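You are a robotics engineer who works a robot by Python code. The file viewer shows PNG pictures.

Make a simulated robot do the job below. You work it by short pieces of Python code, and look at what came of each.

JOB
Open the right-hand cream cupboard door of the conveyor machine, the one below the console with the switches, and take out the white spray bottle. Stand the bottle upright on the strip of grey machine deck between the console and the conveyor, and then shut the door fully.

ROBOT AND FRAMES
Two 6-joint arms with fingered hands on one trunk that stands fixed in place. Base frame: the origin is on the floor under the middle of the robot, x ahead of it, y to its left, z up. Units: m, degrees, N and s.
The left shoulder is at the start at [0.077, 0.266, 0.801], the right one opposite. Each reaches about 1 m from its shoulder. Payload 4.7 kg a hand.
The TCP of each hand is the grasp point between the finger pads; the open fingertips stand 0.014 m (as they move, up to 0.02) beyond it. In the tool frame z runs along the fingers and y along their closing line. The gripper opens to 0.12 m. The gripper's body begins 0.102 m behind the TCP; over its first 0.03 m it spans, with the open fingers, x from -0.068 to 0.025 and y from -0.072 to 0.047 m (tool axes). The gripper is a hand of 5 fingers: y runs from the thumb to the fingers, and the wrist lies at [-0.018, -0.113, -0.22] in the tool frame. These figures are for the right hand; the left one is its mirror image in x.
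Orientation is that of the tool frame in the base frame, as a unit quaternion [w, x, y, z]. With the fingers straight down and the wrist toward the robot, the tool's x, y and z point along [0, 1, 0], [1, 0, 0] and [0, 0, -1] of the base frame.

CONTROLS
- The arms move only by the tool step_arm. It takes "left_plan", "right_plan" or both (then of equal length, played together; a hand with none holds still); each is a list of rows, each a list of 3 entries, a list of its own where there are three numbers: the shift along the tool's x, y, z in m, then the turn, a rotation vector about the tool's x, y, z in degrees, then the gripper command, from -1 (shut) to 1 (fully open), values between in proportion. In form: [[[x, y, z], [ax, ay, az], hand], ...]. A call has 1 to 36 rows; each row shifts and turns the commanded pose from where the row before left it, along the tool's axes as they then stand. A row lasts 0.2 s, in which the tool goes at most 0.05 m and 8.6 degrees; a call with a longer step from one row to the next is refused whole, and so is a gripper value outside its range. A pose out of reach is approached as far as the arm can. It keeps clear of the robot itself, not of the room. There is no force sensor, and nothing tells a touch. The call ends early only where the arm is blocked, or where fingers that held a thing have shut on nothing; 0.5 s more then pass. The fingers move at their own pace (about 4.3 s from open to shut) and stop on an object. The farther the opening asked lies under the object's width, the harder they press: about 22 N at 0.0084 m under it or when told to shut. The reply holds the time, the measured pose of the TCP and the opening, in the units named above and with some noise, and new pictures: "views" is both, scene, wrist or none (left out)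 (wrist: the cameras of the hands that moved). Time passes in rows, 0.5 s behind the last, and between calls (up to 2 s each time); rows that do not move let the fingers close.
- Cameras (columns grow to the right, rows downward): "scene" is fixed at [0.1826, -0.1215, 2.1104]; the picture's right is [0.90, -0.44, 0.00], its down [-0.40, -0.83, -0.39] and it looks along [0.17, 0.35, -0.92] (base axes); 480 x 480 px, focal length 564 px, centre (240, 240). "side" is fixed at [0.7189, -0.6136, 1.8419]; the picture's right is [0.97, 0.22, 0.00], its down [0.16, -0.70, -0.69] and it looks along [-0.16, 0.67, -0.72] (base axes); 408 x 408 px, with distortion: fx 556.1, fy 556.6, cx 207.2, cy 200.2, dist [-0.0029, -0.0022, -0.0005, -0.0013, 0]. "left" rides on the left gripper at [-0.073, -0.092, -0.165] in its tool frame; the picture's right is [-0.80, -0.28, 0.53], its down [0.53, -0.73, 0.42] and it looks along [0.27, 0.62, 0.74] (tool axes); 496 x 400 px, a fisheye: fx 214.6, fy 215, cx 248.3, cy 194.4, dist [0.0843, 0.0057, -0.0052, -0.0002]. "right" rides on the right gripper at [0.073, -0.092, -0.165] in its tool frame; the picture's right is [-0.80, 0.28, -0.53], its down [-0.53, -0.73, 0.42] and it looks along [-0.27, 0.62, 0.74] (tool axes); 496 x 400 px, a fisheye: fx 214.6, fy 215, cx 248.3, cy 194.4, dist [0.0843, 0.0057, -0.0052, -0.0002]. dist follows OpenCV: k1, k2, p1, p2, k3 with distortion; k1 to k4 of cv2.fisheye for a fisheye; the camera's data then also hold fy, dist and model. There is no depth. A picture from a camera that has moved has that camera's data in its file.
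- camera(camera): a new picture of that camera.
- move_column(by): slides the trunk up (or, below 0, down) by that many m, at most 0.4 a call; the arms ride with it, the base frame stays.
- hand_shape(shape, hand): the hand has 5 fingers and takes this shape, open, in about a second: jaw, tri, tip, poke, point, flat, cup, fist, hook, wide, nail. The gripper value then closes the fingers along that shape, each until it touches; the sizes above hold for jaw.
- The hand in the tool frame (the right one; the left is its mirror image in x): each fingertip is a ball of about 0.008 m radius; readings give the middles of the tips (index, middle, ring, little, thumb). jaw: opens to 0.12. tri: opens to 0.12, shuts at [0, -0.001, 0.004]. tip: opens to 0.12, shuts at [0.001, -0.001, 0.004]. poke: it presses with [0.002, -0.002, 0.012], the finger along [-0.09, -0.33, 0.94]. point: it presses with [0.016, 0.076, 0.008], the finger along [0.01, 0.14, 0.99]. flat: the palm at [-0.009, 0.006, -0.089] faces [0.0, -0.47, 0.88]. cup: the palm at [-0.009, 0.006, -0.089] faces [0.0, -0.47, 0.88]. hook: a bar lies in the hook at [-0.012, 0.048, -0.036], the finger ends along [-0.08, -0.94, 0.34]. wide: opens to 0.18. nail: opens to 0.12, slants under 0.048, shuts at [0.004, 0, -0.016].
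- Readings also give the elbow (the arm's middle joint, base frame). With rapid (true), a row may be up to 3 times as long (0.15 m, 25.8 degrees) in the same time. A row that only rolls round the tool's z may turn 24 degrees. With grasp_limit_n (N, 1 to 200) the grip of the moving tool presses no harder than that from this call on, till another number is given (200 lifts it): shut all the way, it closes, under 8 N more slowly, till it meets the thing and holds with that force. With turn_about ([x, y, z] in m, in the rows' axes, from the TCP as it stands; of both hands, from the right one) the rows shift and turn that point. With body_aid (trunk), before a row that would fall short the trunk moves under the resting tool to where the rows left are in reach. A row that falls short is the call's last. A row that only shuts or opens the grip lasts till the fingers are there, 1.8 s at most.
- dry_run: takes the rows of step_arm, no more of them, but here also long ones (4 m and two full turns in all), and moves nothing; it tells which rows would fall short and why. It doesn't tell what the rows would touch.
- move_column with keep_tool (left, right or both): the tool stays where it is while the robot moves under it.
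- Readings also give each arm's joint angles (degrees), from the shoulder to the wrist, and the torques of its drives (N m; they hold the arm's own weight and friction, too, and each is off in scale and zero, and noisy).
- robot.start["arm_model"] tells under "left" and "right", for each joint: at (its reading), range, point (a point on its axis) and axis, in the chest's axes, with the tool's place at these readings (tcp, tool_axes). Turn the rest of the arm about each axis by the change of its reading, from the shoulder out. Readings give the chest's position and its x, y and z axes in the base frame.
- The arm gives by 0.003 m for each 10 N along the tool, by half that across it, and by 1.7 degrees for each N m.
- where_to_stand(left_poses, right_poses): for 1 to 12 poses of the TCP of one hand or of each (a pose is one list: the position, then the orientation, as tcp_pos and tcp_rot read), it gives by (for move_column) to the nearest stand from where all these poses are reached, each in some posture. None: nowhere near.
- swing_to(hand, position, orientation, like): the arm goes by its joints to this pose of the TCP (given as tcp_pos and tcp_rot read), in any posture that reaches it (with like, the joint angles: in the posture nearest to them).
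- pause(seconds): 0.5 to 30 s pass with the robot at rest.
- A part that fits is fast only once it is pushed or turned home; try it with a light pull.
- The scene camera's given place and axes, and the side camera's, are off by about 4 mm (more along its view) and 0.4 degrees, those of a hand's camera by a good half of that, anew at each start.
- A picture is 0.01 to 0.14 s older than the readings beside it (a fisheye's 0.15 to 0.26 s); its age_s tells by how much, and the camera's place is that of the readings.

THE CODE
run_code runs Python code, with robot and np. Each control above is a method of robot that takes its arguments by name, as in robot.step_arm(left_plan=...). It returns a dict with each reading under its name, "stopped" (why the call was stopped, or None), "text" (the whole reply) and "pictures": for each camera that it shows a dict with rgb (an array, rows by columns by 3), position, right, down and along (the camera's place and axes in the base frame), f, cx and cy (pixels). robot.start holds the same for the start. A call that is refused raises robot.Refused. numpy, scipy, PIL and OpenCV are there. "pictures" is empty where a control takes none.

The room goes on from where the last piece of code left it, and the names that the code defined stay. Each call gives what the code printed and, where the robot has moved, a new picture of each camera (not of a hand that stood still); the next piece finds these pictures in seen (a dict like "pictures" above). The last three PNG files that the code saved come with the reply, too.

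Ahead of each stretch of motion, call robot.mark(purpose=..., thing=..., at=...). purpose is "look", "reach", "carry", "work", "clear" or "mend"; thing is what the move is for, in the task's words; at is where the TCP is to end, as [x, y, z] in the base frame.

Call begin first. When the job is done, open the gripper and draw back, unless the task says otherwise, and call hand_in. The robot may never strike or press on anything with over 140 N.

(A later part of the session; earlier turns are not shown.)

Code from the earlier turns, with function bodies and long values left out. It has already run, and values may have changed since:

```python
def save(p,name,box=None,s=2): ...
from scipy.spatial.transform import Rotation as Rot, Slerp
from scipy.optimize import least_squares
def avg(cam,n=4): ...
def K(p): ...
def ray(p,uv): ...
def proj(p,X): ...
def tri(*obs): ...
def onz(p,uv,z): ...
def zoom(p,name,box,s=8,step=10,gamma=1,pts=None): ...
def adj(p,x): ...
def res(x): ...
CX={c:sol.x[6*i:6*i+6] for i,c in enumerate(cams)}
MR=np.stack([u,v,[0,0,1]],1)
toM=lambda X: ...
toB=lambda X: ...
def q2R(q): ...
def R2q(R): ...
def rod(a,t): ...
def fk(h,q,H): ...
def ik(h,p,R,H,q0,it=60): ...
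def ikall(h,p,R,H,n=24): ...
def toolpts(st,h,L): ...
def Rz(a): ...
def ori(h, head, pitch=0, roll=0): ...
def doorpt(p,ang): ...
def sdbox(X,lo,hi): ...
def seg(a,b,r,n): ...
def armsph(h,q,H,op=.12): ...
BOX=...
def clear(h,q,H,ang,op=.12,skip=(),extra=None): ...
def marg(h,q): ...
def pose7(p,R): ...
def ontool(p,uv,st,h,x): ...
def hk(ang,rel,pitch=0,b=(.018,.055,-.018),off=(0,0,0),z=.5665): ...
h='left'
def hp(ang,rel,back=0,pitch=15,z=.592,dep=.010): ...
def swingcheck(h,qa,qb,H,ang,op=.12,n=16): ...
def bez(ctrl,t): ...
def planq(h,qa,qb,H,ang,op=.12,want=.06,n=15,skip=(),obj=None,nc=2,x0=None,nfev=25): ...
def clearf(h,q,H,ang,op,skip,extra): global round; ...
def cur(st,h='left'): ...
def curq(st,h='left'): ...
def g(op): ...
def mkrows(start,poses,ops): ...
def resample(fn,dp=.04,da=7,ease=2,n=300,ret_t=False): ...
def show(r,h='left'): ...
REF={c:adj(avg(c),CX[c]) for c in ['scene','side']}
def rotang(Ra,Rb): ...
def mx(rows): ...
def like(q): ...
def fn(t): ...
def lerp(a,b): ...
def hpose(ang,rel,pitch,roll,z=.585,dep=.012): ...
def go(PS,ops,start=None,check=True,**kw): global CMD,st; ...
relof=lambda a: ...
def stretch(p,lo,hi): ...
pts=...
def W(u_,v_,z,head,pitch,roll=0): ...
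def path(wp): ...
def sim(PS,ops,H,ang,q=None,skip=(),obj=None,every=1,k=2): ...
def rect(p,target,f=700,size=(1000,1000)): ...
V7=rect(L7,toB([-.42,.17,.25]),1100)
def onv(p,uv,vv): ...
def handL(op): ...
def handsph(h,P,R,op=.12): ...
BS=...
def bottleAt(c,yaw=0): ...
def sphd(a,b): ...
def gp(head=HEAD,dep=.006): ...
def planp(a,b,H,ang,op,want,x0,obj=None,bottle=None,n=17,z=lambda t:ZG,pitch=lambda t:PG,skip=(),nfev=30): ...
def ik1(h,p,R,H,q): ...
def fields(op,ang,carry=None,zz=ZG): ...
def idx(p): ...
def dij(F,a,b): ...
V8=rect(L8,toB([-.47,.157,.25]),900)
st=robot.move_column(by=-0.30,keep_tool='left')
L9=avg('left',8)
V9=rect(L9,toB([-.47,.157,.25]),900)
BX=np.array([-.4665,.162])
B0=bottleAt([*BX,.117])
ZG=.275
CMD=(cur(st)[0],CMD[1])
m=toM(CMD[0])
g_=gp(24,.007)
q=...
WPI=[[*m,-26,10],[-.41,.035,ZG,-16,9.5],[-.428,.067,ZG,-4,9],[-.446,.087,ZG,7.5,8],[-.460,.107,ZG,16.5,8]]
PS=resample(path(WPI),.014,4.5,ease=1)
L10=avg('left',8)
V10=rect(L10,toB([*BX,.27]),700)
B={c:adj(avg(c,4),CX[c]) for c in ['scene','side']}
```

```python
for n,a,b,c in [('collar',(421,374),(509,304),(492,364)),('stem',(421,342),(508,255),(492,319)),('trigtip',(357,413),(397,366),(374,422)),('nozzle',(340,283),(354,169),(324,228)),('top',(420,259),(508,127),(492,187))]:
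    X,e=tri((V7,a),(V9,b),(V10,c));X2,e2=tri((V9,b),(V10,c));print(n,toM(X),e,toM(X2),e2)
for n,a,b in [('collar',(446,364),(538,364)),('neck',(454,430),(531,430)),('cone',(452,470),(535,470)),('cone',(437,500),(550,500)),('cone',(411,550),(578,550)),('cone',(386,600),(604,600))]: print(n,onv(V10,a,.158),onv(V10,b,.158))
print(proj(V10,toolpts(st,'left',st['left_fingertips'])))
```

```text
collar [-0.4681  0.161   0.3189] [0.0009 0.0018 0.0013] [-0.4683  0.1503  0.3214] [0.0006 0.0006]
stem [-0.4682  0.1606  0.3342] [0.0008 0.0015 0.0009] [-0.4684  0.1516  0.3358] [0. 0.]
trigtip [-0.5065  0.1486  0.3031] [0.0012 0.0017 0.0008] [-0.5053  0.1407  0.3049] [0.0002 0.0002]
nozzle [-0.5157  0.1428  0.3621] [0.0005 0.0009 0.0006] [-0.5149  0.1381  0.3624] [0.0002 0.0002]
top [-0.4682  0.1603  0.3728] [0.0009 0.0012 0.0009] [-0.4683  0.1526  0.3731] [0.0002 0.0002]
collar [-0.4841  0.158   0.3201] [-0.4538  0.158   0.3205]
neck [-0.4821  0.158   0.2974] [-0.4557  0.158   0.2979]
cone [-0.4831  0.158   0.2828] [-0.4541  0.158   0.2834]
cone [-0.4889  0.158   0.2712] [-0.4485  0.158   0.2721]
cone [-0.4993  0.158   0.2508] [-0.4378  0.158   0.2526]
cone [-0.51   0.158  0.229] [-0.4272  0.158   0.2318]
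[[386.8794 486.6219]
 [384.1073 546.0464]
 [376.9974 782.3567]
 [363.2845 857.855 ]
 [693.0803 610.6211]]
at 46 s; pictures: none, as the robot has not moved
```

```python
BX=np.array([-.4685,.1575]);B0=bottleAt([*BX,.117],10);g_=gp(23,.007);m=toM(CMD[0])
WPG=[[*m,16.5,8],[-.468,.135,ZG,22,8],[g_[0],g_[1],ZG+.001,23,8]]
PS=resample(path(WPG),.012,4,ease=1);ops=list(np.interp(np.arange(len(PS)),[1,len(PS)-1],[.086,.07]));q=curq(st)
for (p,R),op in zip(PS,ops):
    q,e=ik(h,p,R,.63,q);print(toM(p).round(3),clear(h,q,.63,27.5,op)[:2],sphd(handsph(h,p,R,op),B0).min().round(3))
go(PS+[PS[-1]]*2,ops+[0,0])
L11=avg('left',8);st11=st
V11=rect(L11,toB([*BX,.29]),600);zoom(V11,'a.png',(100,100,850,850),1.4,step=50,gamma=.6,pts=toB([[*BX,z] for z in(.117,.2,.282,.32,.372)]))
```

```text
[-0.463  0.112  0.275] [(0.015, ('ha', 'leftbody')), (0.016, ('fo', 'door'))] 0.009
[-0.467  0.123  0.275] [(0.013, ('ha', 'leftbody')), (0.022, ('fo', 'door'))] 0.01
[-0.468  0.135  0.275] [(0.014, ('ha', 'leftbody')), (0.026, ('fo', 'door'))] 0.01
[-0.468  0.147  0.275] [(0.015, ('ha', 'leftbody')), (0.033, ('fo', 'door'))] 0.01
[-0.467  0.158  0.276] [(0.016, ('ha', 'leftbody')), (0.041, ('fo', 'door'))] 0.008
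[-0.466  0.164  0.276] [(0.017, ('ha', 'leftbody')), (0.044, ('fo', 'door'))] 0.007
(8, np.float64(0.011722457811115737), np.float64(2.4985252196233305))
stopped None t 50.5
_tcp_pos [0.469, 0.7238, 0.2765]
_tcp_rot [0.64, -0.149, 0.743, 0.131]
_opening 0.0272
_fingertips [[-0.0112, 0.0162, 0.0044], [0.0102, 0.024, 0.0036], [0.0289, -0.0076, -0.0743], [0.0434, -0.0091, -0.0812], [-0.0012, -0.0219, 0.0022]]
_joint angles [-16.7, 43.4, 0.0, 109.2, 138.2, 68.3, -5.8]
_joint torques [3.53, 17.62, -0.78, 8.03, -1.57, 0.14, -0.05]
chest [0.0027, 0.0014, 0.6308]
err [0.0001 0.0006 0.0005] 0.5387894998229434
at 50 s; pictures: scene, left, side, a.png
```

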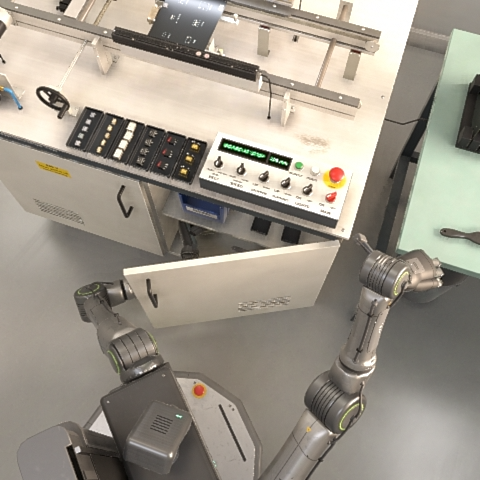

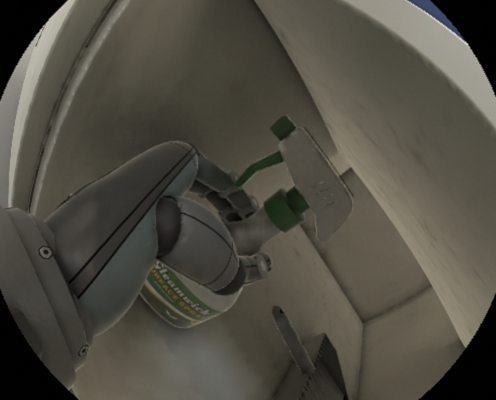

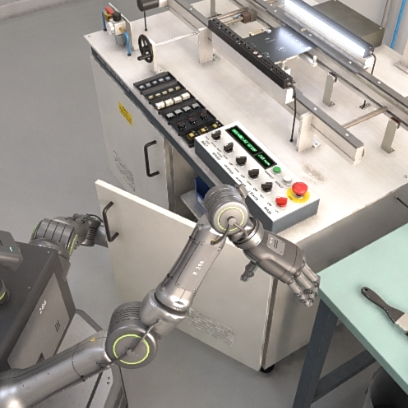

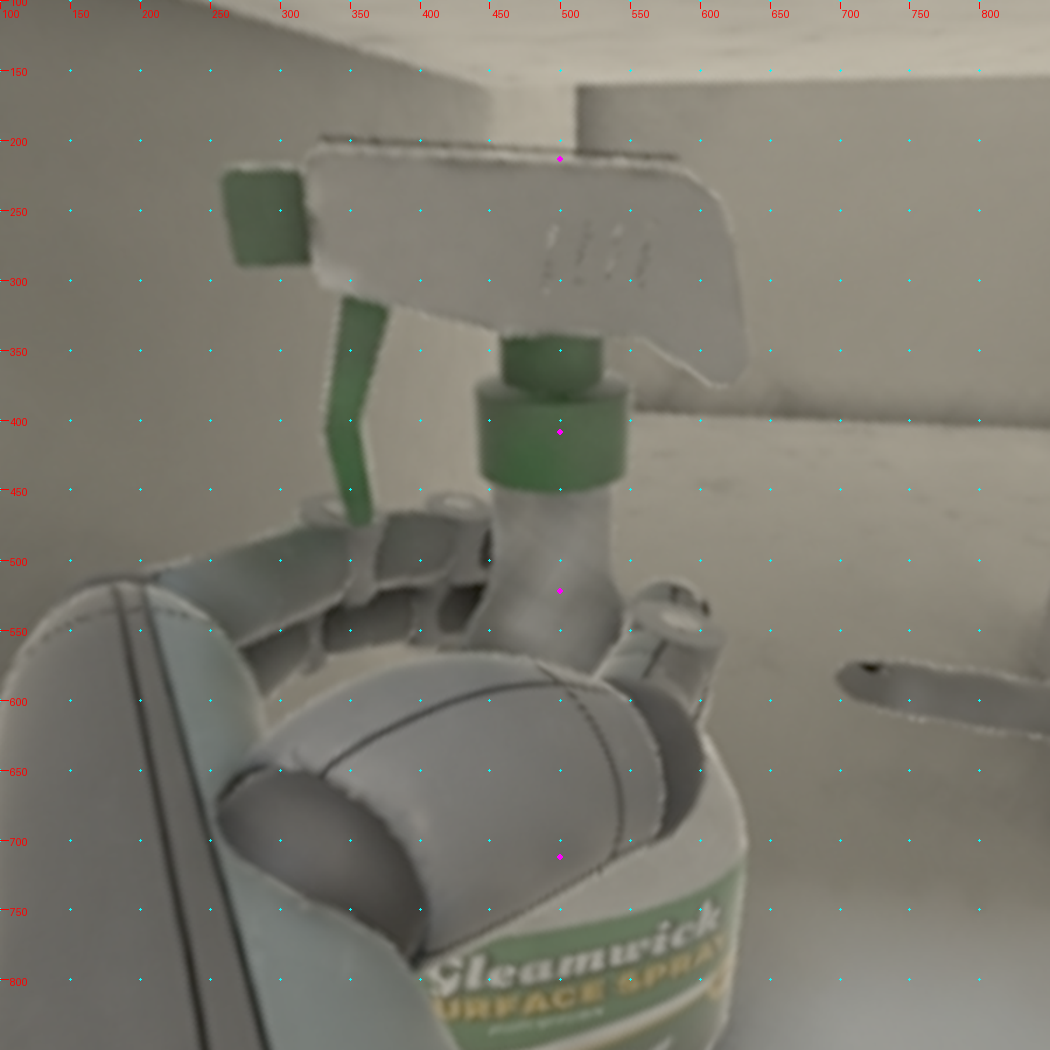

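```python
Pg,Rg=CMD
CARRY=B0.copy();CARRY[:,:3]=(B0[:,:3]-Pg)@Rg
def obj(P,R):
    s=CARRY.copy();s[:,:3]=CARRY[:,:3]@R.T+P;return s
keep=BOX['leftbody'];BOX['leftbody']=([-1.19,0.005,.09],[-.575,.9,.767])
F=fields(.027,27.5,CARRY,ZG+.017);BOX['leftbody']=keep
print(dij(F,g_,[-.5,-.1,-24])[::2].round(3))
for H in [1.03,1.1,1.2,1.3]:
    for w in [(-.5,-.1,.9,-24,8),(-.48,-.08,1.05,-20,8),(-.33,.08,1.05,-5,8),(-.2,.22,1.03,10,8),(-.2,.22,.927,10,8)]:
        P,R=W(*w);q,e=ik(h,P,R,H,[-30,60,120,140,50,0]);print(H,w,q.round(),round(e,3),clear(h,q,H,27.5,.027,extra=obj(P,R))[:3])
```

```text
[[ -0.47    0.16   22.      0.014   0.066   1.   ]
 [ -0.45    0.16   19.      0.03    0.062   1.   ]
 [ -0.43    0.14   13.      0.044   0.048   1.   ]
 [ -0.42    0.12    7.      0.038   0.04    1.   ]
 [ -0.42    0.1     1.      0.039   0.04    1.   ]
 [ -0.42    0.08   -5.      0.035   0.041   1.   ]
 [ -0.41    0.06  -11.      0.04    0.04    1.   ]
 [ -0.41    0.04  -17.      0.037   0.044   1.   ]
 [ -0.41    0.02  -20.      0.036   0.038   1.   ]
 [ -0.41    0.    -26.      0.036   0.045   1.   ]
 [ -0.42   -0.02  -26.      0.036   0.038   1.   ]
 [ -0.44   -0.04  -26.      0.033   0.045   1.   ]
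 [ -0.46   -0.06  -26.      0.041   0.05    1.   ]
 [ -0.48   -0.08  -26.      0.051   0.056   1.   ]
 [ -0.5    -0.1   -23.      0.067   0.064   1.   ]]
1.03 (-0.5, -0.1, 0.9, -24, 8) [-66. 117. 143.  88. 115.  61.] 0.299 [(0.051, ('obj', 'top')), (0.06, ('obj', 'trays')), (0.091, ('obj', 'leftbody'))]
1.03 (-0.48, -0.08, 1.05, -20, 8) [-53.  98. 144. 103.  80.  49.] 0.241 [(0.086, ('ha', 'knobs')), (0.087, ('ha', 'console')), (0.112, ('ha', 'trays'))]
1.03 (-0.33, 0.08, 1.05, -5, 8) [ -9. 103. 144. 164.  76.  13.] 0.136 [(0.035, ('obj', 'knobs')), (0.063, ('obj', 'console')), (0.112, ('obj', 'trays'))]
1.03 (-0.2, 0.22, 1.03, 10, 8) [ 32.  48. 119. 164.  95. -50.] 0.013 [(0.008, ('el', 'trays')), (0.012, ('el', 'top')), (0.019, ('el', 'console'))]
1.03 (-0.2, 0.22, 0.927, 10, 8) [ 22.  41. 117. 157.  84. -46.] 0.0 [(0.001, ('obj', 'top')), (0.017, ('ha', 'knobs')), (0.02, ('el', 'top'))]
1.1 (-0.5, -0.1, 0.9, -24, 8) [-66. 107. 138.  84. 110.  57.] 0.36 [(0.051, ('obj', 'top')), (0.06, ('obj', 'trays')), (0.091, ('obj', 'leftbody'))]
1.1 (-0.48, -0.08, 1.05, -20, 8) [-54.  94. 144. 103.  79.  46.] 0.221 [(0.113, ('obj', 'trays')), (0.118, ('obj', 'console')), (0.135, ('obj', 'knobs'))]
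1.1 (-0.33, 0.08, 1.05, -5, 8) [-24. 106. 144. 164.  80.  22.] 0.054 [(0.035, ('obj', 'knobs')), (0.063, ('obj', 'console')), (0.112, ('obj', 'trays'))]
1.1 (-0.2, 0.22, 1.03, 10, 8) [ 25.  43. 118. 160.  88. -47.] 0.0 [(0.022, ('obj', 'post')), (0.042, ('el', 'console')), (0.045, ('obj', 'rail'))]
1.1 (-0.2, 0.22, 0.927, 10, 8) [ 17.  35. 113. 151.  76. -42.] 0.0 [(0.001, ('obj', 'top')), (0.017, ('ha', 'knobs')), (0.022, ('obj', 'post'))]
1.2 (-0.5, -0.1, 0.9, -24, 8) [-65.  60. 125.  86.  43.  52.] 0.0 [(0.051, ('obj', 'top')), (0.06, ('obj', 'trays')), (0.091, ('obj', 'leftbody'))]
1.2 (-0.48, -0.08, 1.05, -20, 8) [-66.  86. 144. 101.  78.  42.] 0.223 [(0.113, ('obj', 'trays')), (0.118, ('obj', 'console')), (0.135, ('obj', 'knobs'))]
1.2 (-0.33, 0.08, 1.05, -5, 8) [-18.  70. 141. 162.  74.  -9.] 0.0 [(0.035, ('obj', 'knobs')), (0.063, ('obj', 'console')), (0.112, ('obj', 'trays'))]
1.2 (-0.2, 0.22, 1.03, 10, 8) [ 17.  35. 113. 151.  76. -42.] 0.0 [(0.022, ('obj', 'post')), (0.045, ('obj', 'rail')), (0.049, ('obj', 'cable'))]
1.2 (-0.2, 0.22, 0.927, 10, 8) [ 12.  28. 104. 141.  64. -34.] 0.0 [(0.001, ('obj', 'top')), (0.017, ('ha', 'knobs')), (0.022, ('obj', 'post'))]
1.3 (-0.5, -0.1, 0.9, -24, 8) [-54.  44. 111.  63.  32.  66.] 0.0 [(0.051, ('obj', 'top')), (0.06, ('obj', 'trays')), (0.091, ('obj', 'leftbody'))]
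1.3 (-0.48, -0.08, 1.05, -20, 8) [-66.  71. 134. 103.  54.  41.] 0.008 [(0.113, ('obj', 'trays')), (0.118, ('obj', 'console')), (0.135, ('obj', 'knobs'))]
1.3 (-0.33, 0.08, 1.05, -5, 8) [-20.  50. 131. 151.  59. -19.] 0.0 [(0.035, ('obj', 'knobs')), (0.063, ('obj', 'console')), (0.112, ('obj', 'trays'))]
1.3 (-0.2, 0.22, 1.03, 10, 8) [ 12.  28. 104. 141.  64. -35.] 0.0 [(0.022, ('obj', 'post')), (0.045, ('obj', 'rail')), (0.049, ('obj', 'cable'))]
1.3 (-0.2, 0.22, 0.927, 10, 8) [  9.  23.  91. 128.  52. -22.] 0.0 [(0.001, ('obj', 'top')), (0.017, ('ha', 'knobs')), (0.022, ('obj', 'post'))]
at 50 s; pictures: none, as the robot has not moved
```

```python
robot.mark(purpose='carry',thing='white spray bottle',at=[float(x) for x in toB([-.19,.218,.927])])
m=toM(CMD[0]);ZC=.294
PS=resample(path([[*m,23,8],[m[0]+.001,m[1],m[2]+.012,23,8],[-.45,.158,ZC,19,8]]),.007,3,ease=1)
go(PS,0)
L12=avg('left',8)
def asif(L,ref):
    q=dict(ref);q['rgb']=L['rgb'];return q
V12=rect(asif(L12,L11),toB([*BX,.29]),600);zoom(V12,'a.png',(100,100,850,850),1.4,step=50,gamma=.6,pts=toB([[*BX,z] for z in(.117,.2,.282,.32,.372)]))
```

```text
(6, np.float64(0.00601402227102086), np.float64(1.557686222285111))
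stopped None t 52.3
_tcp_pos [0.4757, 0.708, 0.2927]
_tcp_rot [0.644, -0.124, 0.747, 0.109]
_opening 0.0205
_fingertips [[-0.0085, 0.0089, 0.0019], [0.0113, 0.0194, 0.0036], [0.0298, -0.005, -0.0773], [0.0439, -0.0071, -0.0844], [0.0009, -0.0173, 0.0023]]
_joint angles [-17.8, 45.2, 0.0, 112.7, 140.1, 67.0, -7.1]
_joint torques [8.01, 19.96, -0.79, 10.49, -3.32, -0.15, 0.23]
chest [0.002, 0.0015, 0.6311]
err [-0.0002  0.0002 -0.0013] 0.47498288354778023
at 52 s; pictures: scene, left, side, a.png
```

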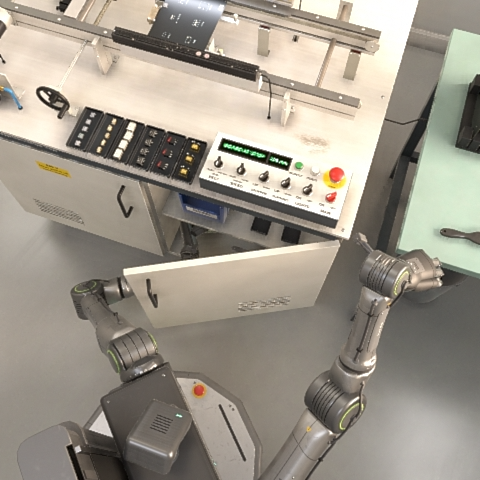

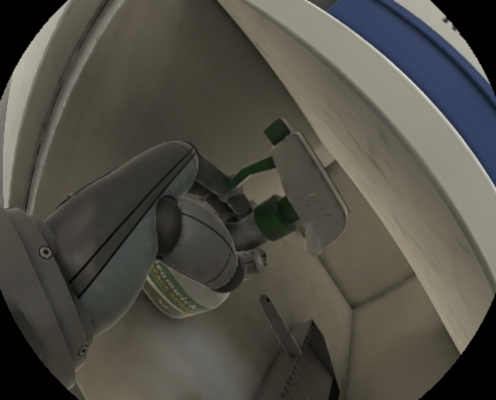

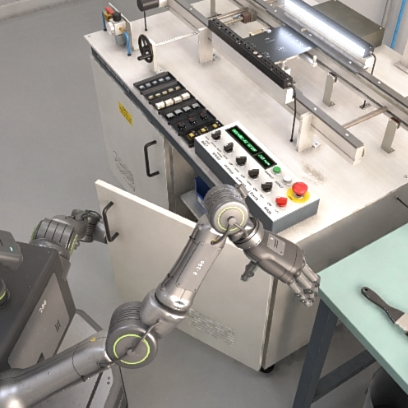

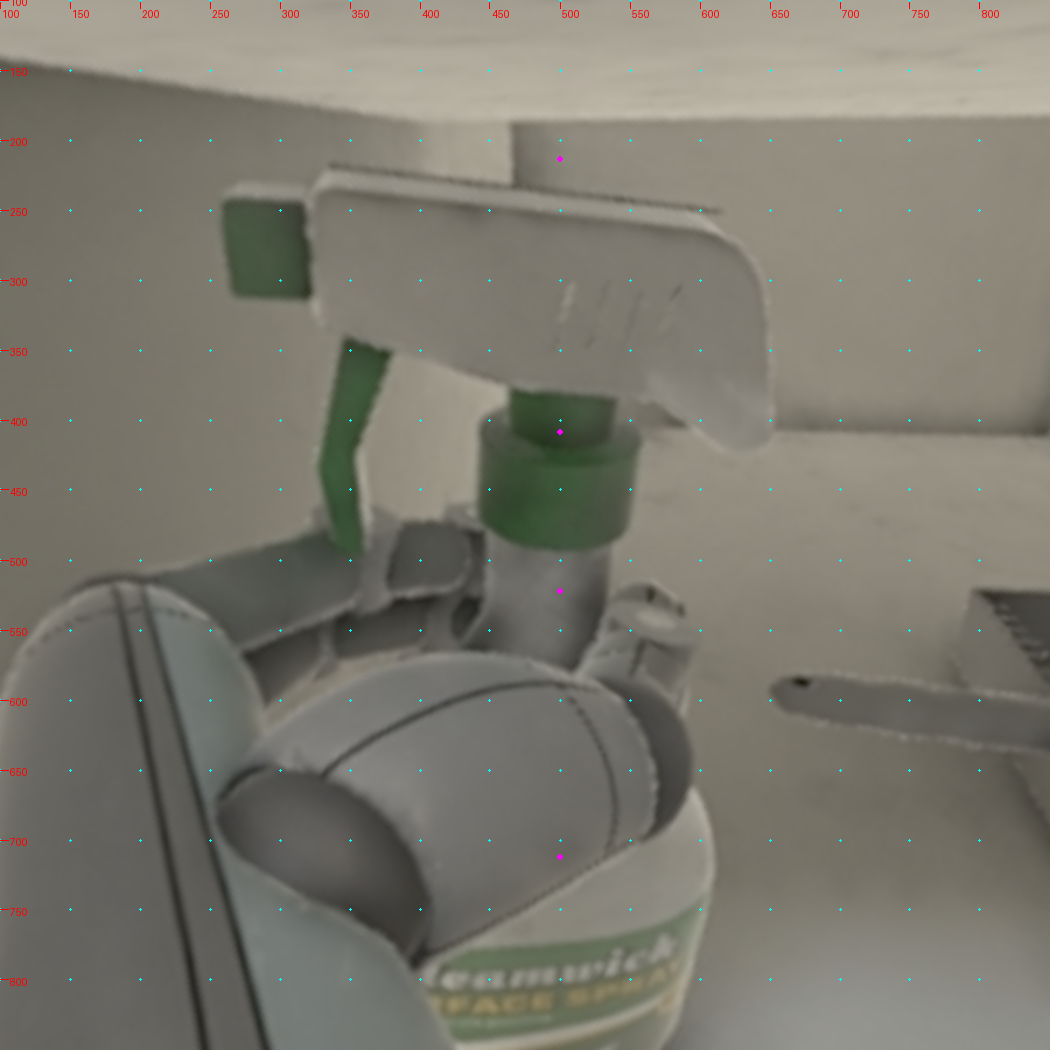

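```python
YAW=10;RB=MR@Rz(YAW);TB=toB([BX[0]-.001,BX[1],.117])
def bpl(p,uv,yy):
    o,d=ray(p,uv);o=(o-TB)@RB;d=d@RB;return o+d*(yy-o[1])/d[1]
def bell(p,uv,a=.05,b=.0285):
    o,d=ray(p,uv);o=(o-TB)@RB;d=d@RB;s=np.array([a,b]);oo=o[:2]/s;dd=d[:2]/s
    t=(-oo@dd-np.sqrt((oo@dd)**2-(dd@dd)*(oo@oo-1)))/(dd@dd);return o+d*t
FE=[(bpl(V11,(291,255),-.005),(292,276)),(bpl(V11,(440,377),0),(443,404)),(bpl(V11,(548,378),0),(559,411)),(bpl(V11,(495,451),-.015),(493,493)),(bpl(V11,(356,473),-.004),(347,497)),(bpl(V11,(344,404),0),(340,430)),(bpl(V11,(322,208),-.012),(325,232)),(bpl(V11,(617,376),-.012),(632,421)),(bpl(V11,(496,262),-.012),(508,303)),(bpl(V11,(329,197),.012),(335,217)),(bell(V11,(611,750)),(580,775)),(bell(V11,(436,789)),(406,799))]
MP=np.array([f[0] for f in FE]);print(MP)
def pnp(V,MP,uv,x0=np.zeros(6)):
    c=np.array([0,0,.16])
    def f(x): return (proj(V,((MP-c)@Rot.from_rotvec(x[3:]).as_matrix().T+c+x[:3])@RB.T+TB)-uv).ravel()
    s=least_squares(f,x0,loss='soft_l1',f_scale=3);return s.x,s.fun
x,r=pnp(V12,MP,np.array([f[1] for f in FE]));print(x[:3],np.degrees(x[3:]),r.round())
def inhand(x):
    c=np.array([0,0,.16]);Q=Rot.from_rotvec(x[3:]).as_matrix();P,R=cur(st11)
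    return R.T@(RB@(c+x[:3]-Q@c)+TB-P),R.T@RB@Q
IH=inhand(x)
RIM=np.array([[.047*np.cos(t),.026*np.sin(t),0] for t in np.linspace(0,6.283,24)])
def bstate(P,R,IH):
    t=P+R@IH[0];Q=R@IH[1];z=(RIM@Q.T+t)[:,2]
    return dict(base=toM(t),axis=Q[:,2]@MR,tilt=np.degrees(np.arccos(Q[2,2])).round(1),low=z.min().round(4),top=(np.array([[-.045,0,.258],[.03,0,.255]])@Q.T+t)[:,2].max().round(4))
print(bstate(*cur(st),IH))
```

```text
[[-0.0528 -0.005   0.2454]
 [-0.0163  0.      0.2124]
 [ 0.0149  0.      0.212 ]
 [-0.0005 -0.015   0.1953]
 [-0.0427 -0.004   0.1841]
 [-0.0449  0.      0.2044]
 [-0.0416 -0.012   0.2562]
 [ 0.0324 -0.012   0.2156]
 [-0.0001 -0.012   0.2442]
 [-0.0456  0.012   0.2591]
 [ 0.0408 -0.0165  0.081 ]
 [-0.0216 -0.0257  0.0728]]
[-0.0029 -0.007  -0.0066] [ 4.4623  4.2551 -1.0999] [-1. -2. -2.  3. -6.  6. -0. -2.  1. -1. -1. -4.  2.  1. -7.  6.  1.  0.  1. -9.  4. -1.  3.  2.]
{'base': array([-0.469 ,  0.1553,  0.1275]), 'axis': array([ 0.0804, -0.0703,  0.9943]), 'tilt': np.float64(6.1), 'low': np.float64(0.1235), 'top': np.float64(0.3873)}
at 52 s; pictures: none, as the robot has not moved
```

```python
X,e=tri((V7,(712,628)),(V8,(912,712)),(L10,(250,373)));print('brush end',toM(X),e)
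CARRY=BS.copy();CARRY[:,:3]=BS[:,:3]@IH[1].T+IH[0]
m=toM(CMD[0]);ZC=.301
WPO=[[*m,19,8],[-.432,.135,ZC,11,8],[-.421,.09,ZC,-2,8],[-.412,.04,ZC,-17,8.5],[-.416,-.012,ZC+.002,-26,9],[-.445,-.055,ZC+.012,-28,9.5],[-.468,-.082,ZC+.035,-27,10]]
PS=resample(path(WPO),.015,4,ease=2)
q=sim(PS,.02,.63,27.5,obj=obj,k=4)
for H in np.arange(.68,1.32,.05):
    P,R,_,_=fk(h,q,H);print(round(H,2),clear(h,q,H,27.5,.02,extra=obj(P,R))[:3])
```

```text
brush end [-0.3399  0.0925  0.1893] [0.0007 0.0011 0.0004]
0 [-0.447  0.155  0.295] 0.02 [-18.   44.7 112.8 139.7  65.7  -6.9] 0.0 [(0.012, ('obj', 'floor')), (0.024, ('obj', 'shelf')), (0.03, ('ha', 'leftbody')), (0.045, ('fo', 'door'))]
1 [-0.441  0.148  0.298] 0.02 [-19.   45.2 114.  139.9  64.   -6.9] 0.0 [(0.014, ('obj', 'floor')), (0.021, ('obj', 'shelf')), (0.034, ('ha', 'leftbody')), (0.043, ('fo', 'door'))]
2 [-0.433  0.137  0.301] 0.02 [-21.   46.  115.6 139.9  60.9  -6.2] 0.0 [(0.017, ('obj', 'floor')), (0.018, ('obj', 'shelf')), (0.038, ('ha', 'leftbody')), (0.043, ('fo', 'door'))]
3 [-0.428  0.125  0.301] 0.02 [-23.3  46.9 116.7 139.2  57.4  -4.8] 0.0 [(0.017, ('obj', 'floor')), (0.018, ('obj', 'shelf')), (0.038, ('ha', 'leftbody')), (0.041, ('fo', 'door'))]
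4 [-0.425  0.111  0.301] 0.02 [-25.8  47.9 117.7 138.1  53.8  -2.8] 0.0 [(0.017, ('obj', 'floor')), (0.018, ('obj', 'shelf')), (0.036, ('ha', 'leftbody')), (0.039, ('wr', 'door'))]
5 [-0.423  0.098  0.301] 0.02 [-28.2  49.  118.5 136.6  50.1  -0.4] 0.0 [(0.017, ('obj', 'floor')), (0.018, ('obj', 'shelf')), (0.035, ('ha', 'leftbody')), (0.038, ('wr', 'door'))]
6 [-0.42   0.085  0.301] 0.02 [-30.5  50.1 119.  134.5  46.5   2.4] 0.0 [(0.017, ('obj', 'floor')), (0.018, ('obj', 'shelf')), (0.034, ('ha', 'leftbody')), (0.038, ('wr', 'door'))]
7 [-0.417  0.073  0.301] 0.02 [-32.5  51.4 119.2 132.2  42.8   5.5] 0.0 [(0.017, ('obj', 'floor')), (0.018, ('obj', 'shelf')), (0.034, ('ha', 'leftbody')), (0.038, ('wr', 'door'))]
8 [-0.414  0.061  0.301] 0.02 [-34.4  52.6 119.2 129.2  39.3   9.2] 0.0 [(0.017, ('obj', 'floor')), (0.018, ('obj', 'shelf')), (0.034, ('ha', 'leftbody')), (0.039, ('wr', 'door'))]
9 [-0.412  0.048  0.301] 0.02 [-36.4  53.9 119.2 125.2  36.   13.5] 0.0 [(0.017, ('obj', 'floor')), (0.018, ('obj', 'shelf')), (0.033, ('ha', 'leftbody')), (0.039, ('wr', 'door'))]
10 [-0.412  0.034  0.301] 0.02 [-38.5  55.  119.3 120.6  33.4  18.4] 0.0 [(0.017, ('obj', 'floor')), (0.018, ('obj', 'shelf')), (0.033, ('ha', 'leftbody')), (0.038, ('wr', 'door'))]
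11 [-0.413  0.02   0.301] 0.02 [-40.5  56.  119.5 115.4  31.4  23.6] 0.0 [(0.018, ('obj', 'floor')), (0.019, ('obj', 'shelf')), (0.034, ('ha', 'leftbody')), (0.036, ('wr', 'door'))]
12 [-0.414  0.006  0.302] 0.02 [-42.4  56.7 119.8 110.3  30.   28.5] 0.0 [(0.02, ('obj', 'floor')), (0.025, ('obj', 'shelf')), (0.033, ('wr', 'door')), (0.036, ('ha', 'leftbody'))]
13 [-0.415 -0.008  0.303] 0.02 [-44.2  57.2 120.4 106.2  29.4  32.1] 0.0 [(0.023, ('obj', 'floor')), (0.029, ('wr', 'door')), (0.033, ('obj', 'shelf')), (0.04, ('ha', 'leftbody'))]
14 [-0.419 -0.022  0.304] 0.02 [-46.2  57.4 121.3 103.1  29.6  34.7] 0.0 [(0.025, ('wr', 'door')), (0.027, ('obj', 'floor')), (0.043, ('obj', 'shelf')), (0.044, ('fo', 'door'))]
15 [-0.427 -0.034  0.306] 0.02 [-48.6  58.2 121.9  99.6  30.5  38.1] 0.0 [(0.027, ('wr', 'door')), (0.034, ('obj', 'floor')), (0.045, ('ha', 'leftbody')), (0.045, ('ha', 'leftdoor'))]
16 [-0.436 -0.044  0.309] 0.02 [-51.   59.2 122.5  96.6  31.8  41.3] 0.0 [(0.031, ('wr', 'door')), (0.043, ('obj', 'floor')), (0.045, ('ha', 'leftdoor')), (0.046, ('ha', 'leftbody'))]
17 [-0.445 -0.055  0.313] 0.02 [-53.5  60.1 123.2  94.4  33.4  43.7] 0.0 [(0.037, ('wr', 'door')), (0.044, ('ha', 'leftdoor')), (0.049, ('ha', 'door')), (0.051, ('ha', 'leftbody'))]
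18 [-0.453 -0.065  0.319] 0.02 [-56.   61.2 124.3  93.4  35.4  44.9] 0.0 [(0.043, ('wr', 'door')), (0.046, ('ha', 'door')), (0.047, ('ha', 'leftdoor')), (0.059, ('ha', 'leftbody'))]
19 [-0.461 -0.074  0.327] 0.02 [-58.7  62.8 125.7  93.3  38.   45.5] 0.0 [(0.045, ('ha', 'door')), (0.049, ('wr', 'door')), (0.051, ('ha', 'leftdoor')), (0.065, ('ha', 'leftbody'))]
20 [-0.466 -0.079  0.333] 0.02 [-60.6  64.  126.7  93.5  39.9  45.7] 0.0 [(0.045, ('ha', 'door')), (0.053, ('wr', 'door')), (0.055, ('ha', 'leftdoor')), (0.069, ('ha', 'leftbody'))]
21 [-0.468 -0.082  0.336] 0.02 [-61.5  64.6 127.2  93.6  40.9  45.7] 0.0 [(0.045, ('ha', 'door')), (0.055, ('wr', 'door')), (0.057, ('ha', 'leftdoor')), (0.071, ('ha', 'leftbody'))]
0.68 [(0.045, ('ha', 'door')), (0.055, ('wr', 'door')), (0.057, ('ha', 'leftdoor'))]
0.73 [(0.045, ('ha', 'door')), (0.055, ('wr', 'door')), (0.057, ('ha', 'leftdoor'))]
0.78 [(0.045, ('ha', 'door')), (0.055, ('wr', 'door')), (0.057, ('ha', 'leftdoor'))]
0.83 [(0.045, ('ha', 'door')), (0.055, ('wr', 'door')), (0.057, ('ha', 'leftdoor'))]
0.88 [(0.045, ('ha', 'door')), (0.051, ('obj', 'top')), (0.055, ('wr', 'door'))]
0.93 [(0.045, ('obj', 'top')), (0.054, ('ha', 'door')), (0.054, ('ha', 'top'))]
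0.98 [(0.031, ('ha', 'top')), (0.045, ('obj', 'top')), (0.054, ('ha', 'door'))]
1.03 [(0.03, ('ha', 'top')), (0.036, ('obj', 'top')), (0.047, ('ha', 'trays'))]
1.08 [(0.026, ('obj', 'top')), (0.033, ('ha', 'top')), (0.039, ('ha', 'trays'))]
1.13 [(0.022, ('obj', 'top')), (0.037, ('obj', 'trays')), (0.05, ('ha', 'trays'))]
1.18 [(0.022, ('obj', 'top')), (0.032, ('obj', 'trays')), (0.078, ('obj', 'leftbody'))]
1.23 [(0.032, ('obj', 'trays')), (0.033, ('obj', 'top')), (0.081, ('obj', 'console'))]
1.28 [(0.053, ('obj', 'trays')), (0.07, ('obj', 'top')), (0.083, ('obj', 'console'))]
at 52 s; pictures: none, as the robot has not moved
```

```python
WPO=[[*m,19,8],[-.432,.135,ZC,11,8],[-.421,.09,ZC,-2,8],[-.412,.04,ZC,-17,8.5],[-.417,-.012,ZC+.002,-26.5,9],[-.445,-.057,ZC+.011,-28.5,9.5],[-.468,-.088,ZC+.03,-27.5,10]]
PS=resample(path(WPO),.015,4,ease=2)
go(PS,0)
L13=avg('left',8)
V13=rect(asif(L13,L11),toB([*BX,.29]),600);zoom(V13,'a.png',(100,100,850,850),1.4,step=50,gamma=.7)
```

```text
(22, np.float64(0.014318471386005447), np.float64(3.818481550765919))
stopped None t 57.2
_tcp_pos [0.2908, 0.5446, 0.3303]
_tcp_rot [0.621, 0.182, 0.747, -0.153]
_opening 0.0196
_fingertips [[-0.0088, 0.0097, 0.0031], [0.0113, 0.0194, 0.0036], [0.0298, -0.005, -0.0773], [0.0439, -0.0071, -0.0844], [0.0009, -0.0173, 0.0023]]
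_joint angles [-61.9, 63.8, 0.0, 127.4, 92.4, 40.2, 45.7]
_joint torques [-7.13, 11.19, -0.35, 8.68, -1.37, 2.85, 0.19]
chest [0.0009, 0.0002, 0.6302]
err [ 0.0014 -0.0018 -0.0007] 0.5104035364960445
at 57 s; pictures: scene, left, side, a.png
```

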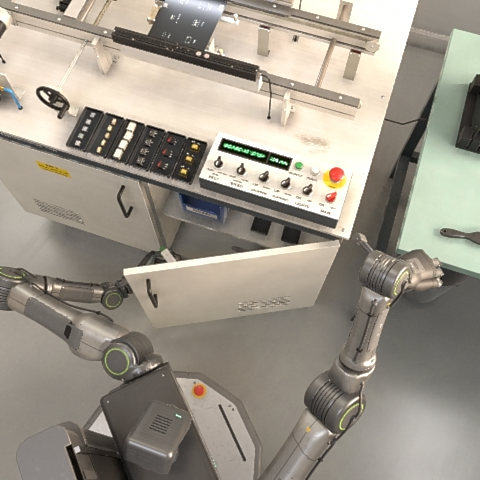

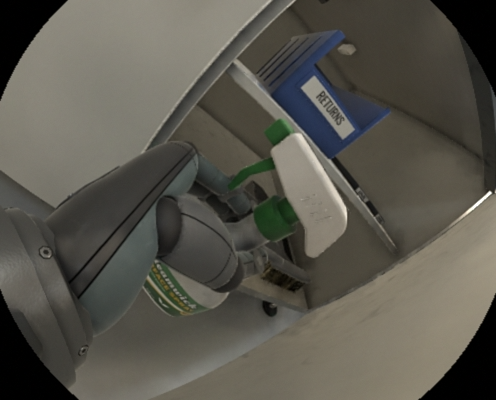

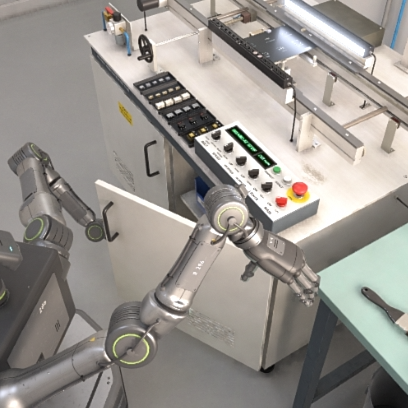

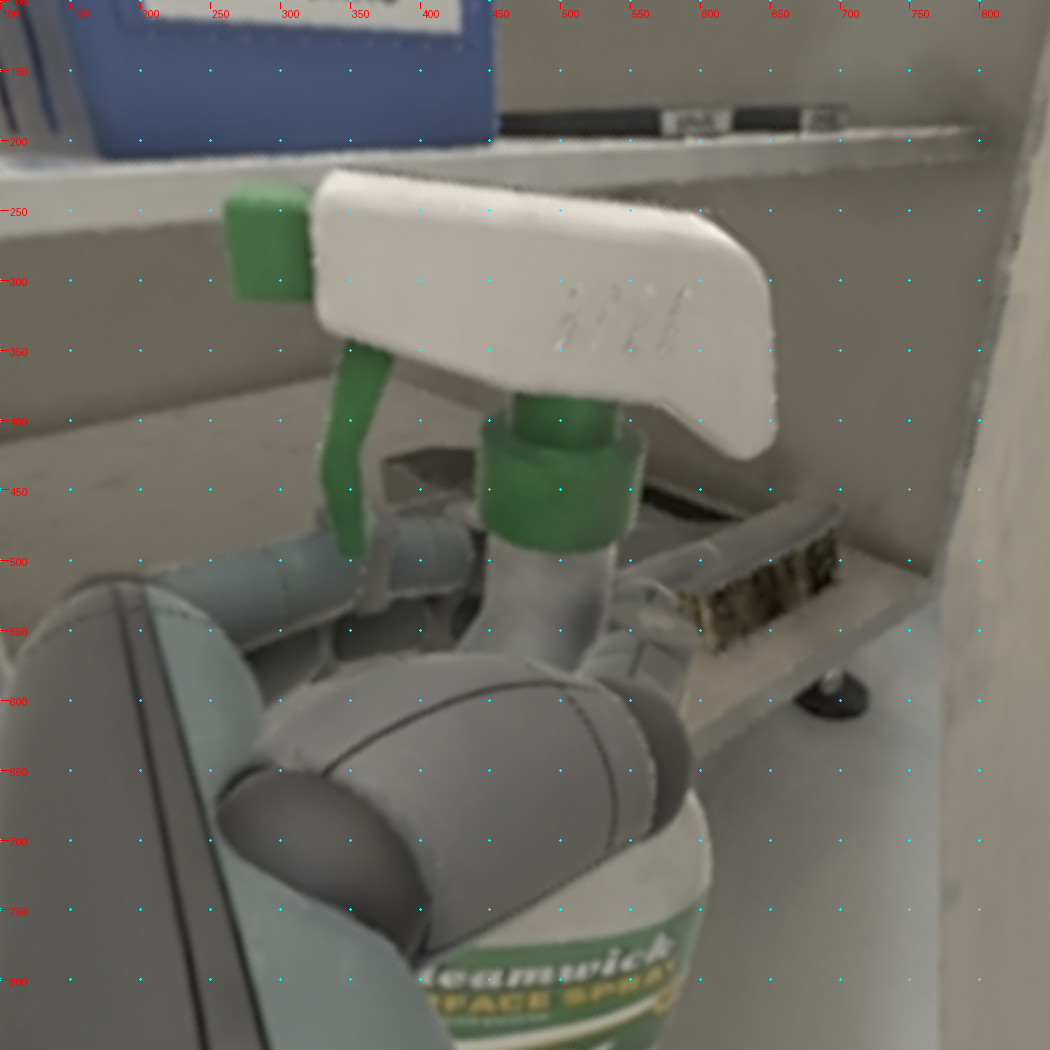

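```python
st=robot.move_column(by=0.4);show(st)
assert st['stopped'] is None and st['left_opening']>.012
st=robot.move_column(by=0.3);show(st);CMD=(CMD[0]+[0,0,.7],CMD[1])
B={c:adj(avg(c,6),CX[c]) for c in ['scene','side']};L14=avg('left',6);R14=avg('right',6);st14=st
def bpts(P,R,IH):
    L=np.vstack([RIM[::2],[[0,0,z] for z in(0,.203,.257)],[[-.053,0,.245]]]);return (L@IH[1].T+IH[0])@R.T+P
bp=bpts(*cur(st),IH)
def zat(p,X,name,half=60,s=8,**k):
    u_,v_=proj(p,X)[0].astype(int);zoom(p,name,(u_-half,v_-half,u_+half,v_+half),s,**k)
zat(B['scene'],cur(st)[0]-[0,0,.04],'a.png',70,7,pts=bp);zat(B['side'],cur(st)[0]-[0,0,.04],'b.png',70,7,pts=bp)
```

```text
stopped None t 62.3
_tcp_pos [0.2916, 0.5463, 0.7303]
_tcp_rot [0.622, 0.182, 0.746, -0.153]
_opening 0.0191
_fingertips [[-0.0088, 0.0104, 0.003], [0.0113, 0.0194, 0.0036], [0.0298, -0.005, -0.0773], [0.0439, -0.0071, -0.0844], [0.0009, -0.0173, 0.0023]]
_joint angles [-61.9, 63.6, 0.0, 127.4, 92.1, 40.1, 45.8]
_joint torques [-6.57, 12.25, -0.61, 9.59, -1.28, 3.0, 0.05]
chest [0.0033, 0.0033, 1.0293]
stopped None t 66.2
_tcp_pos [0.292, 0.5461, 1.0306]
_tcp_rot [0.622, 0.182, 0.746, -0.153]
_opening 0.0191
_fingertips [[-0.0088, 0.0104, 0.003], [0.0113, 0.0194, 0.0036], [0.0298, -0.005, -0.0773], [0.0439, -0.0071, -0.0844], [0.0009, -0.0173, 0.0023]]
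_joint angles [-61.9, 63.4, 0.0, 127.4, 92.0, 40.0, 45.8]
_joint torques [-7.48, 11.79, -1.26, 9.64, -1.23, 2.94, 0.17]
chest [0.0025, 0.0051, 1.3316]
at 66 s; pictures: scene, right, left, side, a.png, b.png
```

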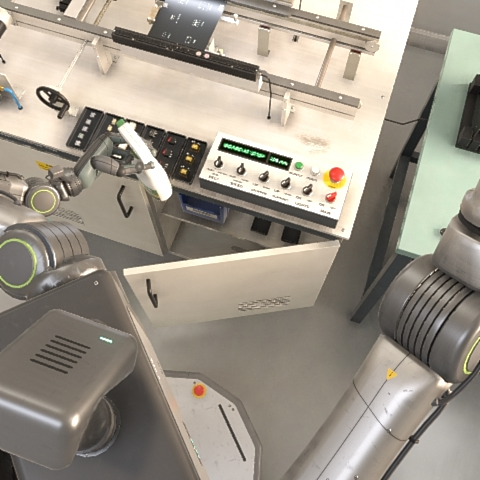

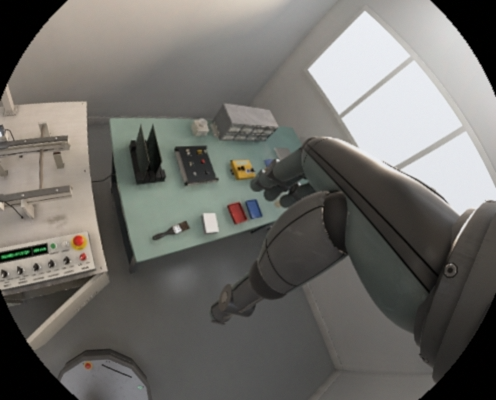

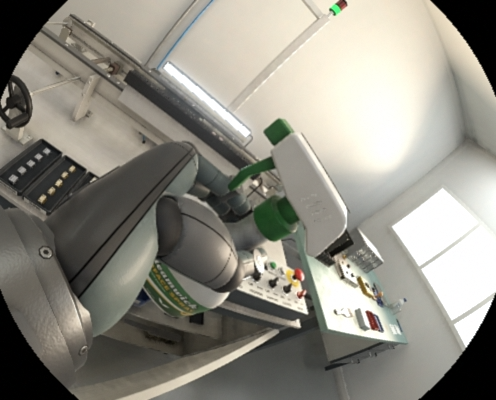

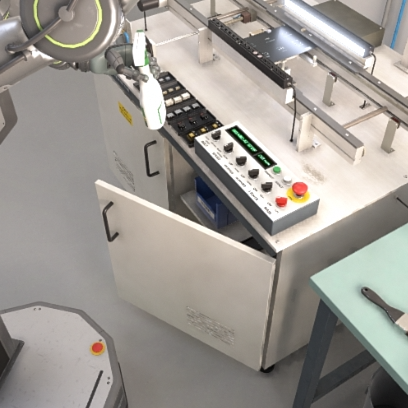

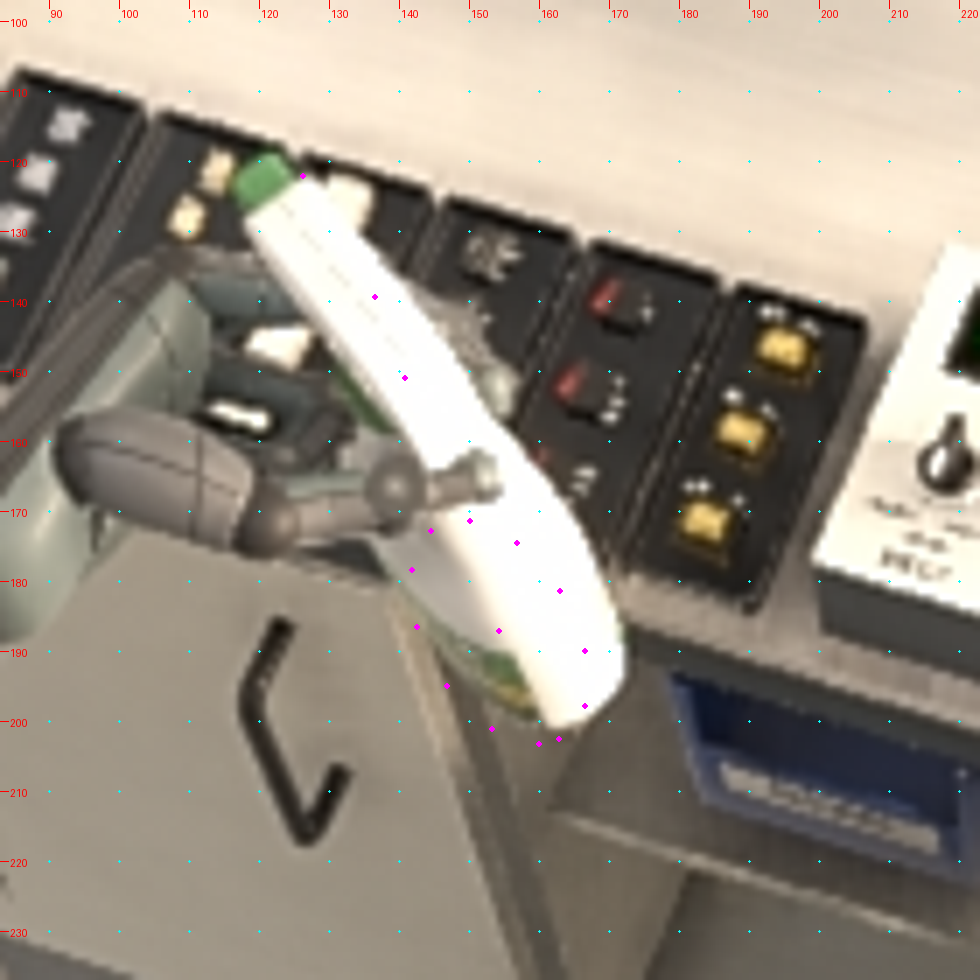

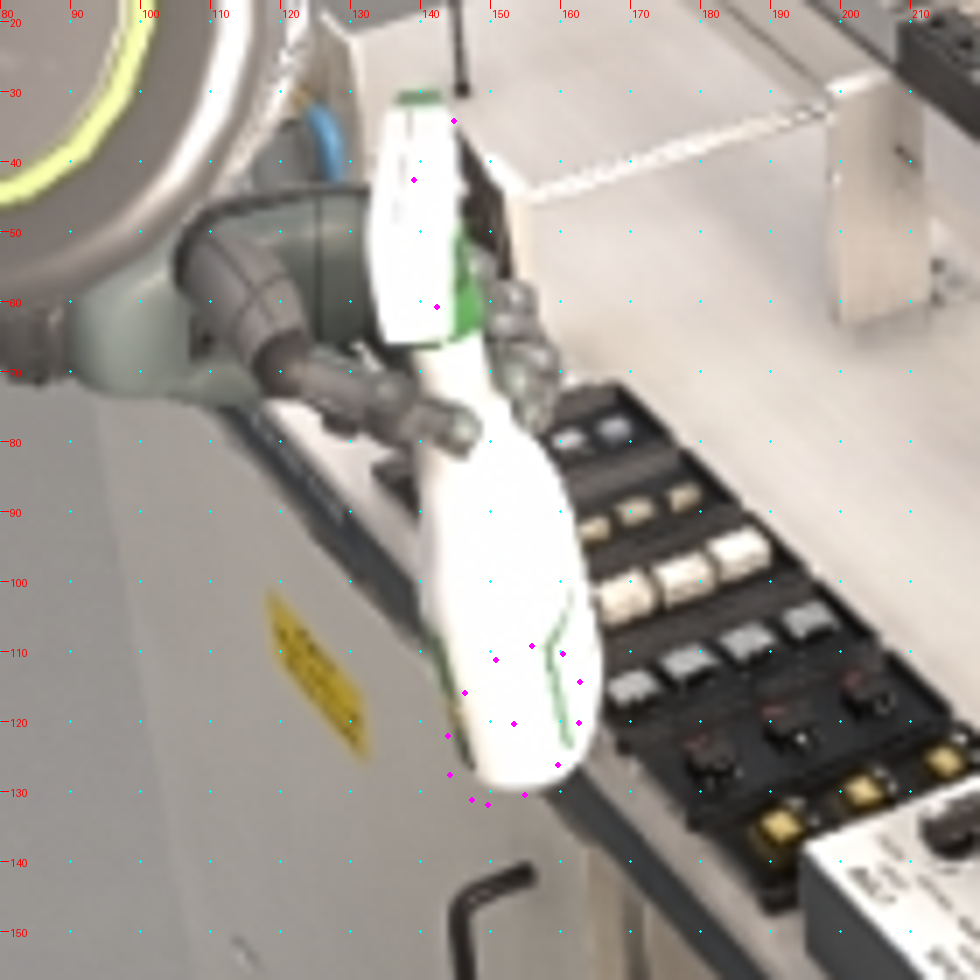

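```python
def tweak(IH,rv,dt=(0,0,0),c=np.array([0,0,.2])):
    Q=Rot.from_rotvec(np.radians(rv)).as_matrix();return IH[0]+IH[1]@(c-Q@c+dt),IH[1]@Q
IH2=tweak(tweak(IH,[0,0,-12]),[1.2,0,0])
def ring(a,b,z,n=16): return np.array([[a*np.cos(t),b*np.sin(t),z] for t in np.linspace(0,6.283,n,endpoint=False)])
def bpts(P,R,IH):
    L=np.vstack([ring(.046,.025,0.003),ring(.049,.028,.09),[[0,0,z] for z in(.203,.257)],[[-.053,0,.245],[.033,0,.217]]]);return (L@IH[1].T+IH[0])@R.T+P
bp=bpts(*cur(st),IH2);print(bstate(*cur(st),IH2))
zat(B['scene'],cur(st)[0]-[0,0,.04],'a.png',60,8,pts=bp);zat(B['side'],cur(st)[0]-[0,0,.04],'b.png',60,8,pts=bp)
zoom(L14,'c.png',(120,100,370,340),4,step=20,pts=bp)
for n,a,b in [('consBL',(218.5,131.5),(237.5,120.5)),('consFL',(198.8,177),(194.5,137.5)),('lightR',(256.5,70),(284.5,78.5))]:
    X,e=tri((REF['scene'],a),(REF['side'],b));print(n,toM(X),e)
```

```text
{'base': array([-0.4824, -0.0746,  0.8659]), 'axis': array([ 0.0173, -0.1045,  0.9944]), 'tilt': np.float64(6.1), 'low': np.float64(0.8613), 'top': np.float64(1.1267)}
consBL [-0.3995  0.152   0.8274] [0. 0.]
consFL [-0.4011  0.0058  0.8264] [0.0002 0.0002]
lightR [-0.3337  0.2598  0.9735] [0.0034 0.0034]
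at 66 s; pictures: a.png, b.png, c.png
```

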